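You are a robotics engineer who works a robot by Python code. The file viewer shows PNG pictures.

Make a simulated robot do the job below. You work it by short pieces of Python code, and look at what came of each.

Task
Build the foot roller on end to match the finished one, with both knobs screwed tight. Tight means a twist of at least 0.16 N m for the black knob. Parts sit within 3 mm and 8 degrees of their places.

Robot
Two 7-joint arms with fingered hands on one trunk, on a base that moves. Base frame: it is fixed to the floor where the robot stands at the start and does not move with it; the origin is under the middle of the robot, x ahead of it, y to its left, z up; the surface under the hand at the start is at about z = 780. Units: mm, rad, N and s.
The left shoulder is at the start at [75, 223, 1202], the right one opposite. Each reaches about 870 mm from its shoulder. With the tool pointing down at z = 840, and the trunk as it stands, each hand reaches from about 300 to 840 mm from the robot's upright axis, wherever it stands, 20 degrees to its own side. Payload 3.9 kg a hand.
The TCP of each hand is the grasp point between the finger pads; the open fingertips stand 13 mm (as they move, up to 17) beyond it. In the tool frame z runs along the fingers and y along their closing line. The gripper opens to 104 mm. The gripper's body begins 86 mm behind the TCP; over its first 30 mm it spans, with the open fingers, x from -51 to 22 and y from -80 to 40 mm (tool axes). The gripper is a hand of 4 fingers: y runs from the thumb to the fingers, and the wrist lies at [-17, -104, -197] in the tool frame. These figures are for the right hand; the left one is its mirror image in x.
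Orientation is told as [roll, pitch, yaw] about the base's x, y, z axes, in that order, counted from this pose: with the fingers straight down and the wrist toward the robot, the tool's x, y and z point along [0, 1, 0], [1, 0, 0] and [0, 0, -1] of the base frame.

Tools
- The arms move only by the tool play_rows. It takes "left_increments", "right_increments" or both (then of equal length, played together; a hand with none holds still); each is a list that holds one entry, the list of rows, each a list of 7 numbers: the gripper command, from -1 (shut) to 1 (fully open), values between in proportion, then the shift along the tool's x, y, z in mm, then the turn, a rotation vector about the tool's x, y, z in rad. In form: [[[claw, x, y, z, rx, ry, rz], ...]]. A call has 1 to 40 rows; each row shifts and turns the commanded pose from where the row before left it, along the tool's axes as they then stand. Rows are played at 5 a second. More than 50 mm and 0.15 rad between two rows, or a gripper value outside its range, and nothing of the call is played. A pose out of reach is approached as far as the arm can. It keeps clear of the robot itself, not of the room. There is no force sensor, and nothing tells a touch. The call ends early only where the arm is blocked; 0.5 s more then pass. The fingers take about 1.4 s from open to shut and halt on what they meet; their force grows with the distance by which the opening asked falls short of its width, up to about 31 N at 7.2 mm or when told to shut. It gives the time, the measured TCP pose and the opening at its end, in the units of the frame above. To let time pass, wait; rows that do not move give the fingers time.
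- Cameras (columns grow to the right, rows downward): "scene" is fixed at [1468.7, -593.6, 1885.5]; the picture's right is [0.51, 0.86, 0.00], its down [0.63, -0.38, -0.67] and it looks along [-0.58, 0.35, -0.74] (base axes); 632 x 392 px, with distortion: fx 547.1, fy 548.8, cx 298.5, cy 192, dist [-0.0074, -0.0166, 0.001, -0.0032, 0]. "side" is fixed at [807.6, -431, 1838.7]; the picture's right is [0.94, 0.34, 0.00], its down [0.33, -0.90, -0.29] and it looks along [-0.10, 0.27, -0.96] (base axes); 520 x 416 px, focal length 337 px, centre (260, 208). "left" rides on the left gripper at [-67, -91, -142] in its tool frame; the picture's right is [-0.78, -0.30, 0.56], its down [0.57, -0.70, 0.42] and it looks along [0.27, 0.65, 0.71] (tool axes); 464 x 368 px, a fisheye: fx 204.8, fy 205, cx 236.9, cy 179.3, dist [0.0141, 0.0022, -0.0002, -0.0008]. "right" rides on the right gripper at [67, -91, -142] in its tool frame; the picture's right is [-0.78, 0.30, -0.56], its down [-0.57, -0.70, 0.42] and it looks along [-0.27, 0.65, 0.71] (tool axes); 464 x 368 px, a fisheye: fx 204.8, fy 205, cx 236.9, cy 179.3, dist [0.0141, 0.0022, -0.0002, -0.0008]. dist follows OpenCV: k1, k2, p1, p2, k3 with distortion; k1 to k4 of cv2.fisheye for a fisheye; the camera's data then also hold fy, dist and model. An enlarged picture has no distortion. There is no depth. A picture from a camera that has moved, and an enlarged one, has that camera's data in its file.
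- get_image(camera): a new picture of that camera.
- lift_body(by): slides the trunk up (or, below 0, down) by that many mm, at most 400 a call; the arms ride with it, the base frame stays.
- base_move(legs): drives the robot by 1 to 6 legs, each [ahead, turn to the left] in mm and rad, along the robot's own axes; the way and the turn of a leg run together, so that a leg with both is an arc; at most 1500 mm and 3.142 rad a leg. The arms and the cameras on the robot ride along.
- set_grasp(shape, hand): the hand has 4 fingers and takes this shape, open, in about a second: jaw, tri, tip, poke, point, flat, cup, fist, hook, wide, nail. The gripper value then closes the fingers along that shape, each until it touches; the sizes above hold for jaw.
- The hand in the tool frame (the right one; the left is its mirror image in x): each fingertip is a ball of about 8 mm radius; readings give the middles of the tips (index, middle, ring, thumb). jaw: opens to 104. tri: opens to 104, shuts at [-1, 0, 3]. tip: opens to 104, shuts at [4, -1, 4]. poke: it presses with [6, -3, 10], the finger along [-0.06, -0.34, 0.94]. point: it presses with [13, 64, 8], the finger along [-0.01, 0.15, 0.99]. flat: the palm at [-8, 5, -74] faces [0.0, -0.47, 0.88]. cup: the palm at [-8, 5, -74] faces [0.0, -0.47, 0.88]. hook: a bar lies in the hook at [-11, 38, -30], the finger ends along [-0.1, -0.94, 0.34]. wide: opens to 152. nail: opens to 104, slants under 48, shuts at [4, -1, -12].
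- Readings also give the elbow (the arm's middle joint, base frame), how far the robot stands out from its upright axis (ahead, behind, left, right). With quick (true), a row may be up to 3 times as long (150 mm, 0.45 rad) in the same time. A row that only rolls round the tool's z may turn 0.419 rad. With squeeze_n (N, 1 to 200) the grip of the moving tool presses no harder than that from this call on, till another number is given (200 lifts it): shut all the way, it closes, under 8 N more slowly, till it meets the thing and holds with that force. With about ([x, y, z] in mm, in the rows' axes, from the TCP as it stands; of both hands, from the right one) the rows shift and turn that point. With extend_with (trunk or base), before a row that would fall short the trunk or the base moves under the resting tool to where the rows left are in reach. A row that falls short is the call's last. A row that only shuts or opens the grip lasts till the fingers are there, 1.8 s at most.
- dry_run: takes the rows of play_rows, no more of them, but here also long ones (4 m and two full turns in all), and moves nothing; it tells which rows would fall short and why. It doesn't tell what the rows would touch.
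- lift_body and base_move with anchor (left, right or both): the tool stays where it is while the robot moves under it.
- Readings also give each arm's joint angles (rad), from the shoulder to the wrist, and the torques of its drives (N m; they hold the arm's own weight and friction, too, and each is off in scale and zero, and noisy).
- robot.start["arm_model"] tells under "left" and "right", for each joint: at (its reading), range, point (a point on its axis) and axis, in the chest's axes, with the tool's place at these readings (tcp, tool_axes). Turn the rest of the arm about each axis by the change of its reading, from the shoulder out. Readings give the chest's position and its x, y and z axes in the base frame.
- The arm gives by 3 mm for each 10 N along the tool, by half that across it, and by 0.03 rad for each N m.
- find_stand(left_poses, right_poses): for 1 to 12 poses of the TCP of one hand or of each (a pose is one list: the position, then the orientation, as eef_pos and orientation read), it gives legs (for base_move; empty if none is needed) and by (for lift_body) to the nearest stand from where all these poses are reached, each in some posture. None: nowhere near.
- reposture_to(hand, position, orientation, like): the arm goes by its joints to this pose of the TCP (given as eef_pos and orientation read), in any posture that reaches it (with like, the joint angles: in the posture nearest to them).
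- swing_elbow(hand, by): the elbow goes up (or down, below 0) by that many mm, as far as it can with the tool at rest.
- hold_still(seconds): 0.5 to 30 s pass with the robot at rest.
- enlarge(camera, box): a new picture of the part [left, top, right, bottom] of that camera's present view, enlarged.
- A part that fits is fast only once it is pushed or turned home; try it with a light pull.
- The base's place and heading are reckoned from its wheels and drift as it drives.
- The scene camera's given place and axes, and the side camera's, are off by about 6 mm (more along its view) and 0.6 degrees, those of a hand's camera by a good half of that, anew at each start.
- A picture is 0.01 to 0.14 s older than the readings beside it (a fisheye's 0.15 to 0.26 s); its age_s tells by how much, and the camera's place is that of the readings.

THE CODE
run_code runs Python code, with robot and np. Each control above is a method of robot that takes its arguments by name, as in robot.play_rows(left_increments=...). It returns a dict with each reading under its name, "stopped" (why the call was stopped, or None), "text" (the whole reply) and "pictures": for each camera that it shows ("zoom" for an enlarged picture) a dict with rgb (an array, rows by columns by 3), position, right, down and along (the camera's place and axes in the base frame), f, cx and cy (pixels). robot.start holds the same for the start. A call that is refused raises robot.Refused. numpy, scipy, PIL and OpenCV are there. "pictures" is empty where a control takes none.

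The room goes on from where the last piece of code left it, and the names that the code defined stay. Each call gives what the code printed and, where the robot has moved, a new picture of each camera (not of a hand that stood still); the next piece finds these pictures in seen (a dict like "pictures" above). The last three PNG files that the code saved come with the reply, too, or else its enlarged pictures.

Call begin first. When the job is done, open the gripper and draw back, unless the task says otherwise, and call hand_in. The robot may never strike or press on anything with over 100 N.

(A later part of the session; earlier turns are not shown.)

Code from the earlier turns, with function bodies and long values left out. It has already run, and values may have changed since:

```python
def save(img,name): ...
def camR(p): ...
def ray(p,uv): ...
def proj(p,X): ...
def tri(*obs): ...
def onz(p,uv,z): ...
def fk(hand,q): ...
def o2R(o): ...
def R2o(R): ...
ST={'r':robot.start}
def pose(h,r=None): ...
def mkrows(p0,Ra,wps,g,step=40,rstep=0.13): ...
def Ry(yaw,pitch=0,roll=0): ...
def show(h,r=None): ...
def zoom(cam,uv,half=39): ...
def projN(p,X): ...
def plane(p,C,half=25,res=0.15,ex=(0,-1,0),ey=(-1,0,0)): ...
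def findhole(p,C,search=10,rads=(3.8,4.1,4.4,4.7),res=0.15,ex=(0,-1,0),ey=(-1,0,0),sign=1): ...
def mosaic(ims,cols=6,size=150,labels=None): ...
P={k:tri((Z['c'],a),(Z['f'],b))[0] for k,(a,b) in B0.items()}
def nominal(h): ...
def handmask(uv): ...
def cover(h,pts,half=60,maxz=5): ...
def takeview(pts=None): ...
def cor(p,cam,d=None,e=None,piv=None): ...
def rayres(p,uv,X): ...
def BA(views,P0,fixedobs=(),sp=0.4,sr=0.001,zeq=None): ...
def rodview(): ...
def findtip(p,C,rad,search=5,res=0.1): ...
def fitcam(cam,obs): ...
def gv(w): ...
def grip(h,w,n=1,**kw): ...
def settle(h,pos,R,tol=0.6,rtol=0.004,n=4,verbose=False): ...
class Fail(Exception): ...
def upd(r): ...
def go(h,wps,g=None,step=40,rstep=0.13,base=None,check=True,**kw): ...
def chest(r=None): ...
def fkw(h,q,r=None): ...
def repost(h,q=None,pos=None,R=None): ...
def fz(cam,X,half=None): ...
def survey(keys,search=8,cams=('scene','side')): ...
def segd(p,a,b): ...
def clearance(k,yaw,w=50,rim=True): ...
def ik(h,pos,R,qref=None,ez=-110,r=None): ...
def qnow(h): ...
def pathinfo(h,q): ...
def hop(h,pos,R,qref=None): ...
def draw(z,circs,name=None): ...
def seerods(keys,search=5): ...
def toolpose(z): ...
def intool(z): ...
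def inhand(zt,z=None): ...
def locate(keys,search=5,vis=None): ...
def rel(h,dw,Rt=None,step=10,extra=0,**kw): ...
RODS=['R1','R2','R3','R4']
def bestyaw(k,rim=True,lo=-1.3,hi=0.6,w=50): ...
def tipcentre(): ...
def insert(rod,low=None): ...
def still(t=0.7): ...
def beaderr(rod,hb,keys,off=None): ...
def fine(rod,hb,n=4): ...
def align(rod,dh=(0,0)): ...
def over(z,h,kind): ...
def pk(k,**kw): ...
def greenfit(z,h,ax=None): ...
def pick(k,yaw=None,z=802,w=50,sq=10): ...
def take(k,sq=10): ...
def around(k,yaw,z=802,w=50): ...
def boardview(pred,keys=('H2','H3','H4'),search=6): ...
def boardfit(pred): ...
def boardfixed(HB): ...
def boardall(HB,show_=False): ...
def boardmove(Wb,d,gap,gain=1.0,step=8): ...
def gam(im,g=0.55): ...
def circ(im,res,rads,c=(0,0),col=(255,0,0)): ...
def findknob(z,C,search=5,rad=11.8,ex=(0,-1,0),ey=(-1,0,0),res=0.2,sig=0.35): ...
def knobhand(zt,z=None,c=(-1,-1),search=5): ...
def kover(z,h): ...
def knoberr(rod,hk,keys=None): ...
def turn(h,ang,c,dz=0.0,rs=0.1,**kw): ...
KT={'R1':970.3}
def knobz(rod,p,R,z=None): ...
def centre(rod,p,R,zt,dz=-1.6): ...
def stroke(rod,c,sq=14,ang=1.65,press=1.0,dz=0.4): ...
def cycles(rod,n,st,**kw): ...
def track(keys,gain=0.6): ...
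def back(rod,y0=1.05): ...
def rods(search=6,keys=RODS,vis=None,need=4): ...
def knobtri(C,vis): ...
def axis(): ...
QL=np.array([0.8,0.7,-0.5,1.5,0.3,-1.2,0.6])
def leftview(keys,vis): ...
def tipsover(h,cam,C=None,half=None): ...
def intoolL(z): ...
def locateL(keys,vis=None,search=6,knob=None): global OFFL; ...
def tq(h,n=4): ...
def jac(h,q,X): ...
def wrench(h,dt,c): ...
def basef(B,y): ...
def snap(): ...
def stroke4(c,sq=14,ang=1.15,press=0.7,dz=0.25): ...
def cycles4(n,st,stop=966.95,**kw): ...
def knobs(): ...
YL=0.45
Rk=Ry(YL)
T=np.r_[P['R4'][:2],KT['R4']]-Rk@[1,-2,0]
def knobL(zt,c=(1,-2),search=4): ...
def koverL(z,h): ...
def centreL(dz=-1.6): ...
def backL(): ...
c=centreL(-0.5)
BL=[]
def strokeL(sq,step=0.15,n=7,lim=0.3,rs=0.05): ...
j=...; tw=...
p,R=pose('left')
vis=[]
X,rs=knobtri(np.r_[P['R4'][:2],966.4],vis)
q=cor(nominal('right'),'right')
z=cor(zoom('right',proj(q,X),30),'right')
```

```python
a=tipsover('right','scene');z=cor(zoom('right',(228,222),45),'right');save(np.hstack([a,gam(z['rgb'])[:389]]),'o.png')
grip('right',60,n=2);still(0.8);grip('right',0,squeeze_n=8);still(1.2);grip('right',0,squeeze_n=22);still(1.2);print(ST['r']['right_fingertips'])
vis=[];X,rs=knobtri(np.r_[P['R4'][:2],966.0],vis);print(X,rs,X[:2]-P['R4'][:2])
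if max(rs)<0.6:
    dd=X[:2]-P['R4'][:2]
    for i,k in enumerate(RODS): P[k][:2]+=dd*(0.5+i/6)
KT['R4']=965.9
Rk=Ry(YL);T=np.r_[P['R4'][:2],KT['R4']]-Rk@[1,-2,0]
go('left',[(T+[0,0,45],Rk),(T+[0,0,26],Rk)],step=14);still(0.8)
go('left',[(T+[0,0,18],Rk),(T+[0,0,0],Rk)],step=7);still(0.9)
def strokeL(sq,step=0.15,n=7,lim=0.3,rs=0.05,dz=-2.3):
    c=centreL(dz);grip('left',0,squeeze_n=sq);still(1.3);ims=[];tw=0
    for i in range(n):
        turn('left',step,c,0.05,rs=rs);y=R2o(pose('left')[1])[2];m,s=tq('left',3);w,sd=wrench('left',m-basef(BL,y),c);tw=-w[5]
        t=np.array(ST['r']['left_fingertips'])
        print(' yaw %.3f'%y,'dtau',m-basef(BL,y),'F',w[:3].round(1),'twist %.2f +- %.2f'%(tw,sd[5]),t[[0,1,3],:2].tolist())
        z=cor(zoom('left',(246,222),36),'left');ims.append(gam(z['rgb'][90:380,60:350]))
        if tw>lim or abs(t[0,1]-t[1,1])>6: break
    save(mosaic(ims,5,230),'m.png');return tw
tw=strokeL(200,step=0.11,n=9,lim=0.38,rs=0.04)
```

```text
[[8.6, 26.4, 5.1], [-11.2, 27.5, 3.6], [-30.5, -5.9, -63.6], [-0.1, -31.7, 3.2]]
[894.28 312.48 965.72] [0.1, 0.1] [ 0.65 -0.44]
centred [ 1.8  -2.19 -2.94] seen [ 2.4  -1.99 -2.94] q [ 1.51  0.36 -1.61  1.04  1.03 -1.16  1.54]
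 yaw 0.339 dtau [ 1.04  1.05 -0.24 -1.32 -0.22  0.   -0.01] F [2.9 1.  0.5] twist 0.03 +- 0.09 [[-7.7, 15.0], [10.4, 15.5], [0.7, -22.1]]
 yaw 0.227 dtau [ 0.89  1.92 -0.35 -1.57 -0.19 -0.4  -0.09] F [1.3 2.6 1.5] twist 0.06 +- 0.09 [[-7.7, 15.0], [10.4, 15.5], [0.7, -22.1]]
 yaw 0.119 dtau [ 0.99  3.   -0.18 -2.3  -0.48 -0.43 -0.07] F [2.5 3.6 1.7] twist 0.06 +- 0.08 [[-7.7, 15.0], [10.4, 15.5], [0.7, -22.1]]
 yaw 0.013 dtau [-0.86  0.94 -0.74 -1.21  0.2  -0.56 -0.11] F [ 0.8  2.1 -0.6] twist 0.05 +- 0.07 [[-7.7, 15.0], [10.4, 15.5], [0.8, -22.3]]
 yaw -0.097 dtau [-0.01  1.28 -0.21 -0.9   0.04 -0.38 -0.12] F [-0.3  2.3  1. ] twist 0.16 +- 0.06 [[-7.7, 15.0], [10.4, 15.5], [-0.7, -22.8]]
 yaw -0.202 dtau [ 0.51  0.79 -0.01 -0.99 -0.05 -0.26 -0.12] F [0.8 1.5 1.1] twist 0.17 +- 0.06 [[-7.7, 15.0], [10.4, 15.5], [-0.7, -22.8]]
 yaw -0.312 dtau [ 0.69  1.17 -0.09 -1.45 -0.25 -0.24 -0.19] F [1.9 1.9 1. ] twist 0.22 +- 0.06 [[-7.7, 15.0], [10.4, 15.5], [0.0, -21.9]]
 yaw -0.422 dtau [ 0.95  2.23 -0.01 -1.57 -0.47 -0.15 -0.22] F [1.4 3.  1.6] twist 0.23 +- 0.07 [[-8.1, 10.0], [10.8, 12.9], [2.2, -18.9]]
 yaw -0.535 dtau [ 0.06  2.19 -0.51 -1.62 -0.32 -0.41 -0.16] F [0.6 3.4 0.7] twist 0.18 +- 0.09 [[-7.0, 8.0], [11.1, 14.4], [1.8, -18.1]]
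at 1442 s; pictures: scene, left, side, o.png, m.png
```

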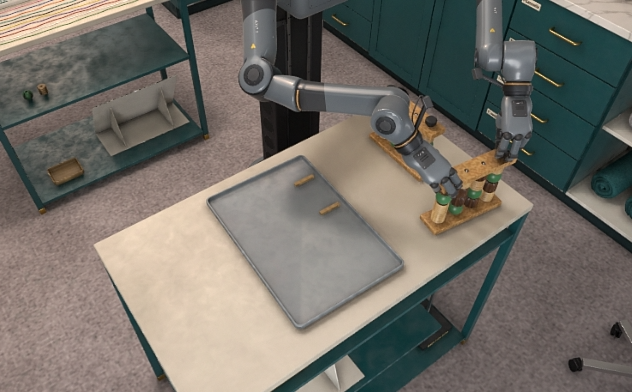

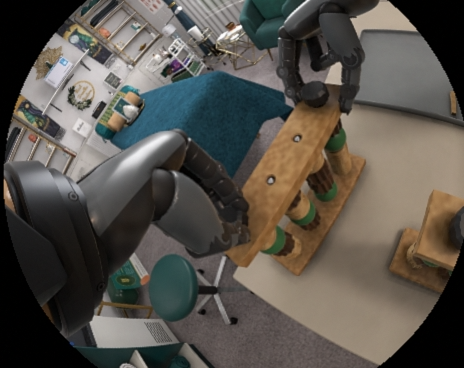

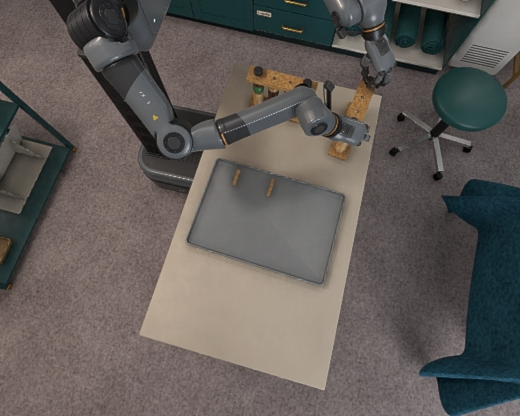

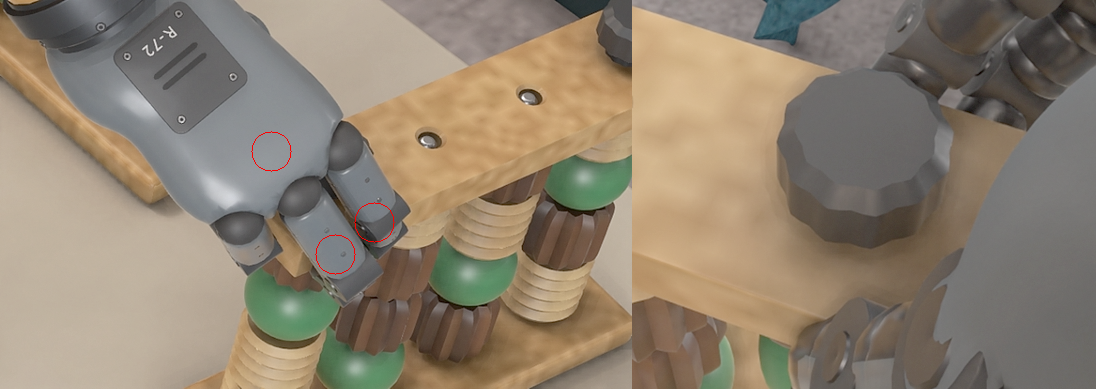

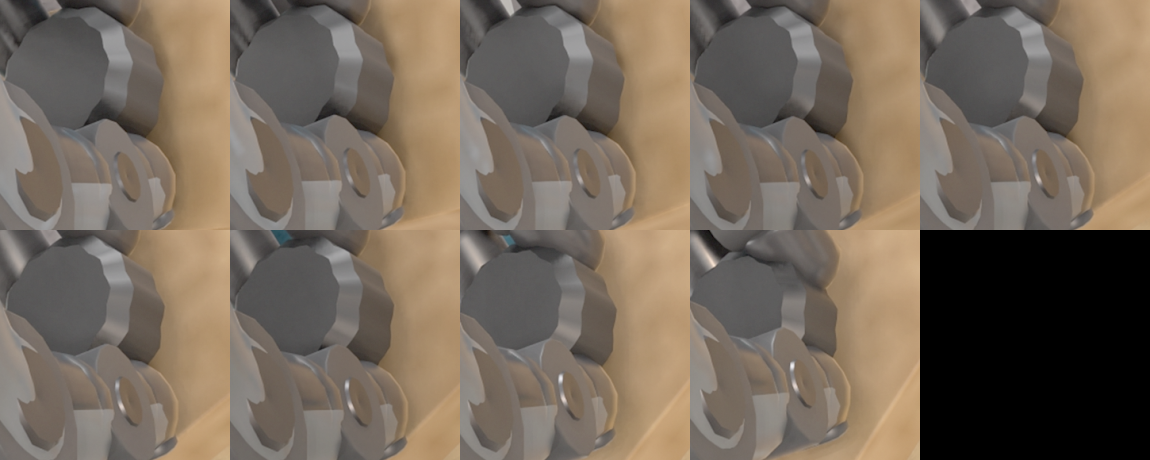

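```python
YL=0.28
backL()
def firmL(dz,press,step=0.08,n=6,lim=0.4):
    c=centreL(dz);y=R2o(pose('left')[1])[2];m,s=tq('left',3);print('open: F',wrench('left',m-basef(BL,y),c)[0][:3])
    grip('left',0,squeeze_n=200);still(1.2);rel('left',[0,0,-press]);ims=[]
    for i in range(n):
        turn('left',step,c,0.05,rs=0.04);y=R2o(pose('left')[1])[2];m,s=tq('left',3);w,sd=wrench('left',m-basef(BL,y),c);tw=-w[5]
        t=np.array(ST['r']['left_fingertips'])
        print(' yaw %.3f'%y,'z',pose('left')[0][2],'dtau',m-basef(BL,y),'F',w[:3].round(1),'twist %.2f +- %.2f'%(tw,sd[5]),t[[0,1,3],:2].tolist())
        z=cor(zoom('left',(246,222),36),'left');ims.append(gam(z['rgb'][60:380,60:380]))
        if tw>lim or abs(t[0,1]-t[1,1])>5: break
    q=cor(nominal('right'),'right');z=cor(zoom('right',proj(q,np.r_[P['R4'][:2],955]),30),'right');save(gam(z['rgb']),'o.png')
    save(mosaic(ims,6,200),'m.png');return tw
tw=firmL(-4.0,0.5)
```

```text
centred [ 1.67 -2.07 -3.33] seen [ 3.07 -0.47 -3.33] q [ 1.49  0.43 -1.61  1.11  1.02 -1.03  1.42]
open: F [ 1.57  0.77 -0.53]
 yaw 0.210 z 962.7 dtau [-0.37 -1.15 -0.33  0.41  0.39  0.17 -0.08] F [ 0.2 -0.9 -1.1] twist 0.13 +- 0.08 [[-8.7, 16.9], [10.8, 16.9], [-1.4, -19.9]]
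 yaw 0.127 z 962.6 dtau [ 0.06 -0.51 -0.16 -0.44 -0.03  0.26 -0.2 ] F [ 2.8 -0.4 -1.1] twist 0.26 +- 0.08 [[-8.7, 16.9], [10.8, 16.9], [-1.4, -19.9]]
 yaw 0.053 z 962.5 dtau [-0.14  0.59 -0.42 -0.82 -0.08  0.04 -0.22] F [ 2.3  1.1 -0.8] twist 0.31 +- 0.07 [[-8.3, 16.3], [10.8, 16.9], [-0.4, -20.4]]
 yaw -0.021 z 962.5 dtau [-0.11 -0.14 -0.32 -0.54 -0.05  0.1  -0.36] F [ 2.2  0.6 -0.8] twist 0.46 +- 0.06 [[-8.5, 15.6], [10.8, 16.9], [-1.4, -20.8]]
at 1463 s; pictures: scene, left, side, o.png, m.png
```

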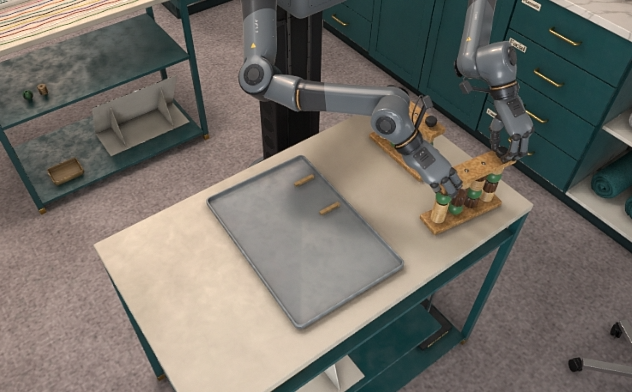

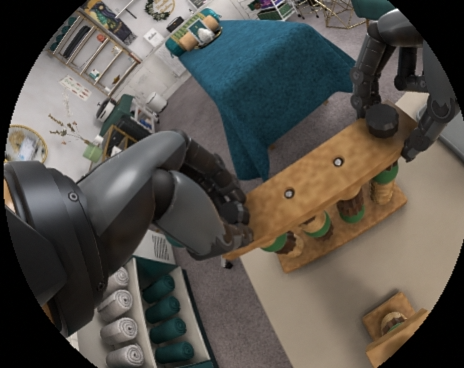

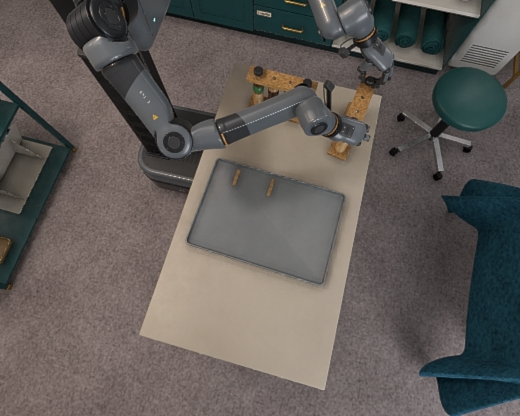

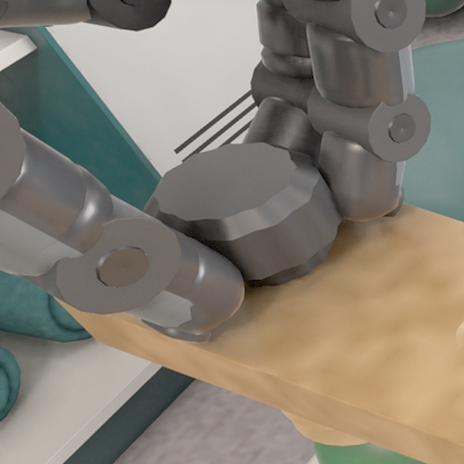

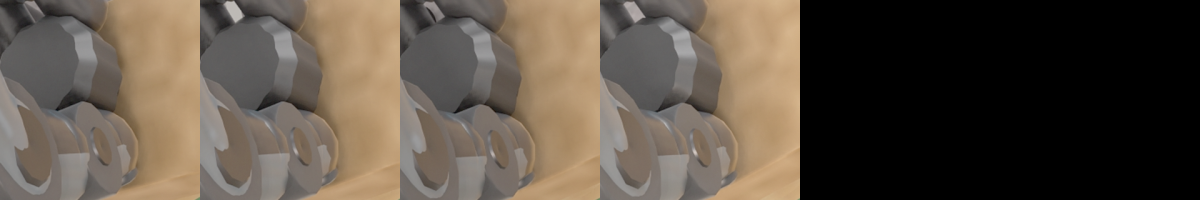

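```python
grip('left',30,n=2);grip('left',52,n=2);still(0.5);p,R=pose('left')
go('left',[(p+[0,0,45],R),(p+[-30,120,90],R)],step=15)
grip('right',62,n=2);grip('right',80,n=2);still(0.6);p,R=pose('right')
go('right',[(p-95*R[:,2],R)],step=16);still(0.5)
hop('right',[720,-130,1040],Ry(-0.1));grip('right',104)
hop('left',[760,600,1070],o2R([0,-0.1,0.1]),QL);grip('left',104);still(1.5)
show('right');show('left')
KK,m=knobs();save(m,'o.png')
a=fz('scene',[890,235,875],66);b=fz('scene',[640,237,875],66)
save(np.hstack([a['rgb'],b['rgb']]),'m.png')
```

```text
right t 1485.7 pos [719.9, -129.9, 1040.4] ori [0.004, 0.002, -0.105] w 103.2 elbow [315.9, -224.4, 1068.6] q [0.035, 0.986, 0.185, 2.159, 0.778, -1.52, 0.585] chestz 1223.9
left t 1485.7 pos [760.3, 600.0, 1069.7] ori [0.001, -0.102, 0.102] w 95.5 elbow [336.2, 675.6, 1085.4] q [0.529, 0.883, -0.222, 1.911, 0.702, -1.428, 0.543] chestz 1223.9
R1 [885.58 158.56 966.3 ] [0.1, 0.1] [-1.82  2.11]
R4 [896.14 314.39 965.74] [0.0, 0.0] [1.86 1.91]
at 1486 s; pictures: scene, right, left, side, o.png, m.png
```

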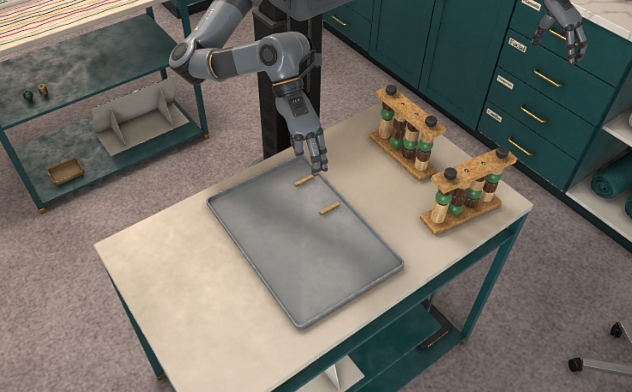

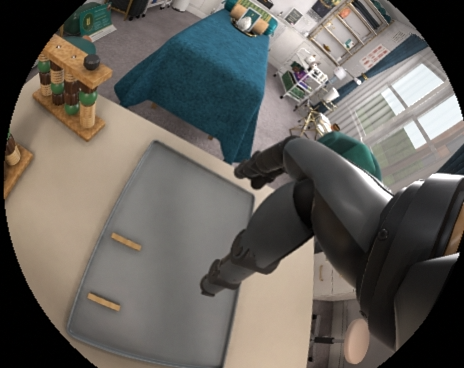

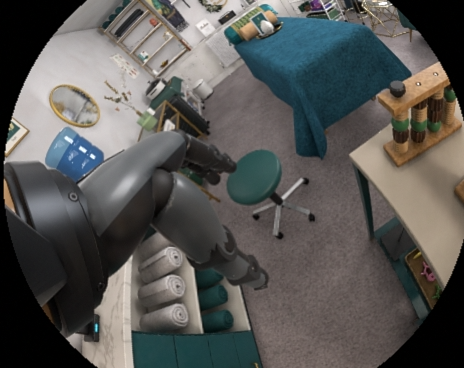

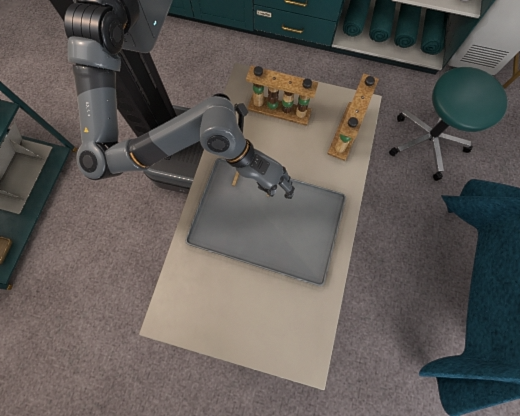

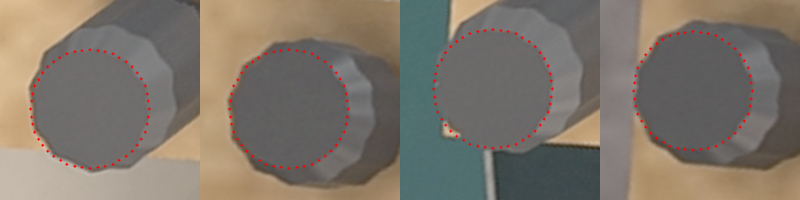

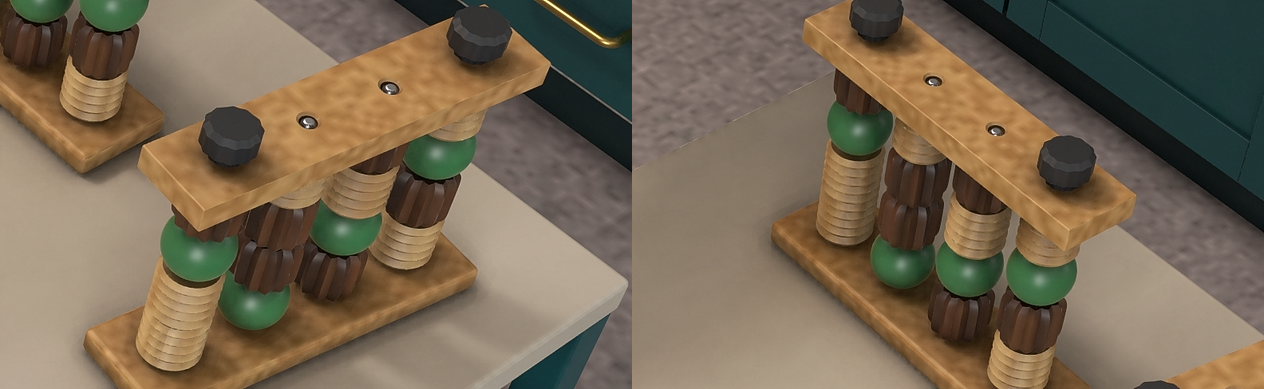

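Request:
hand_in()

```text
Handed in.
```

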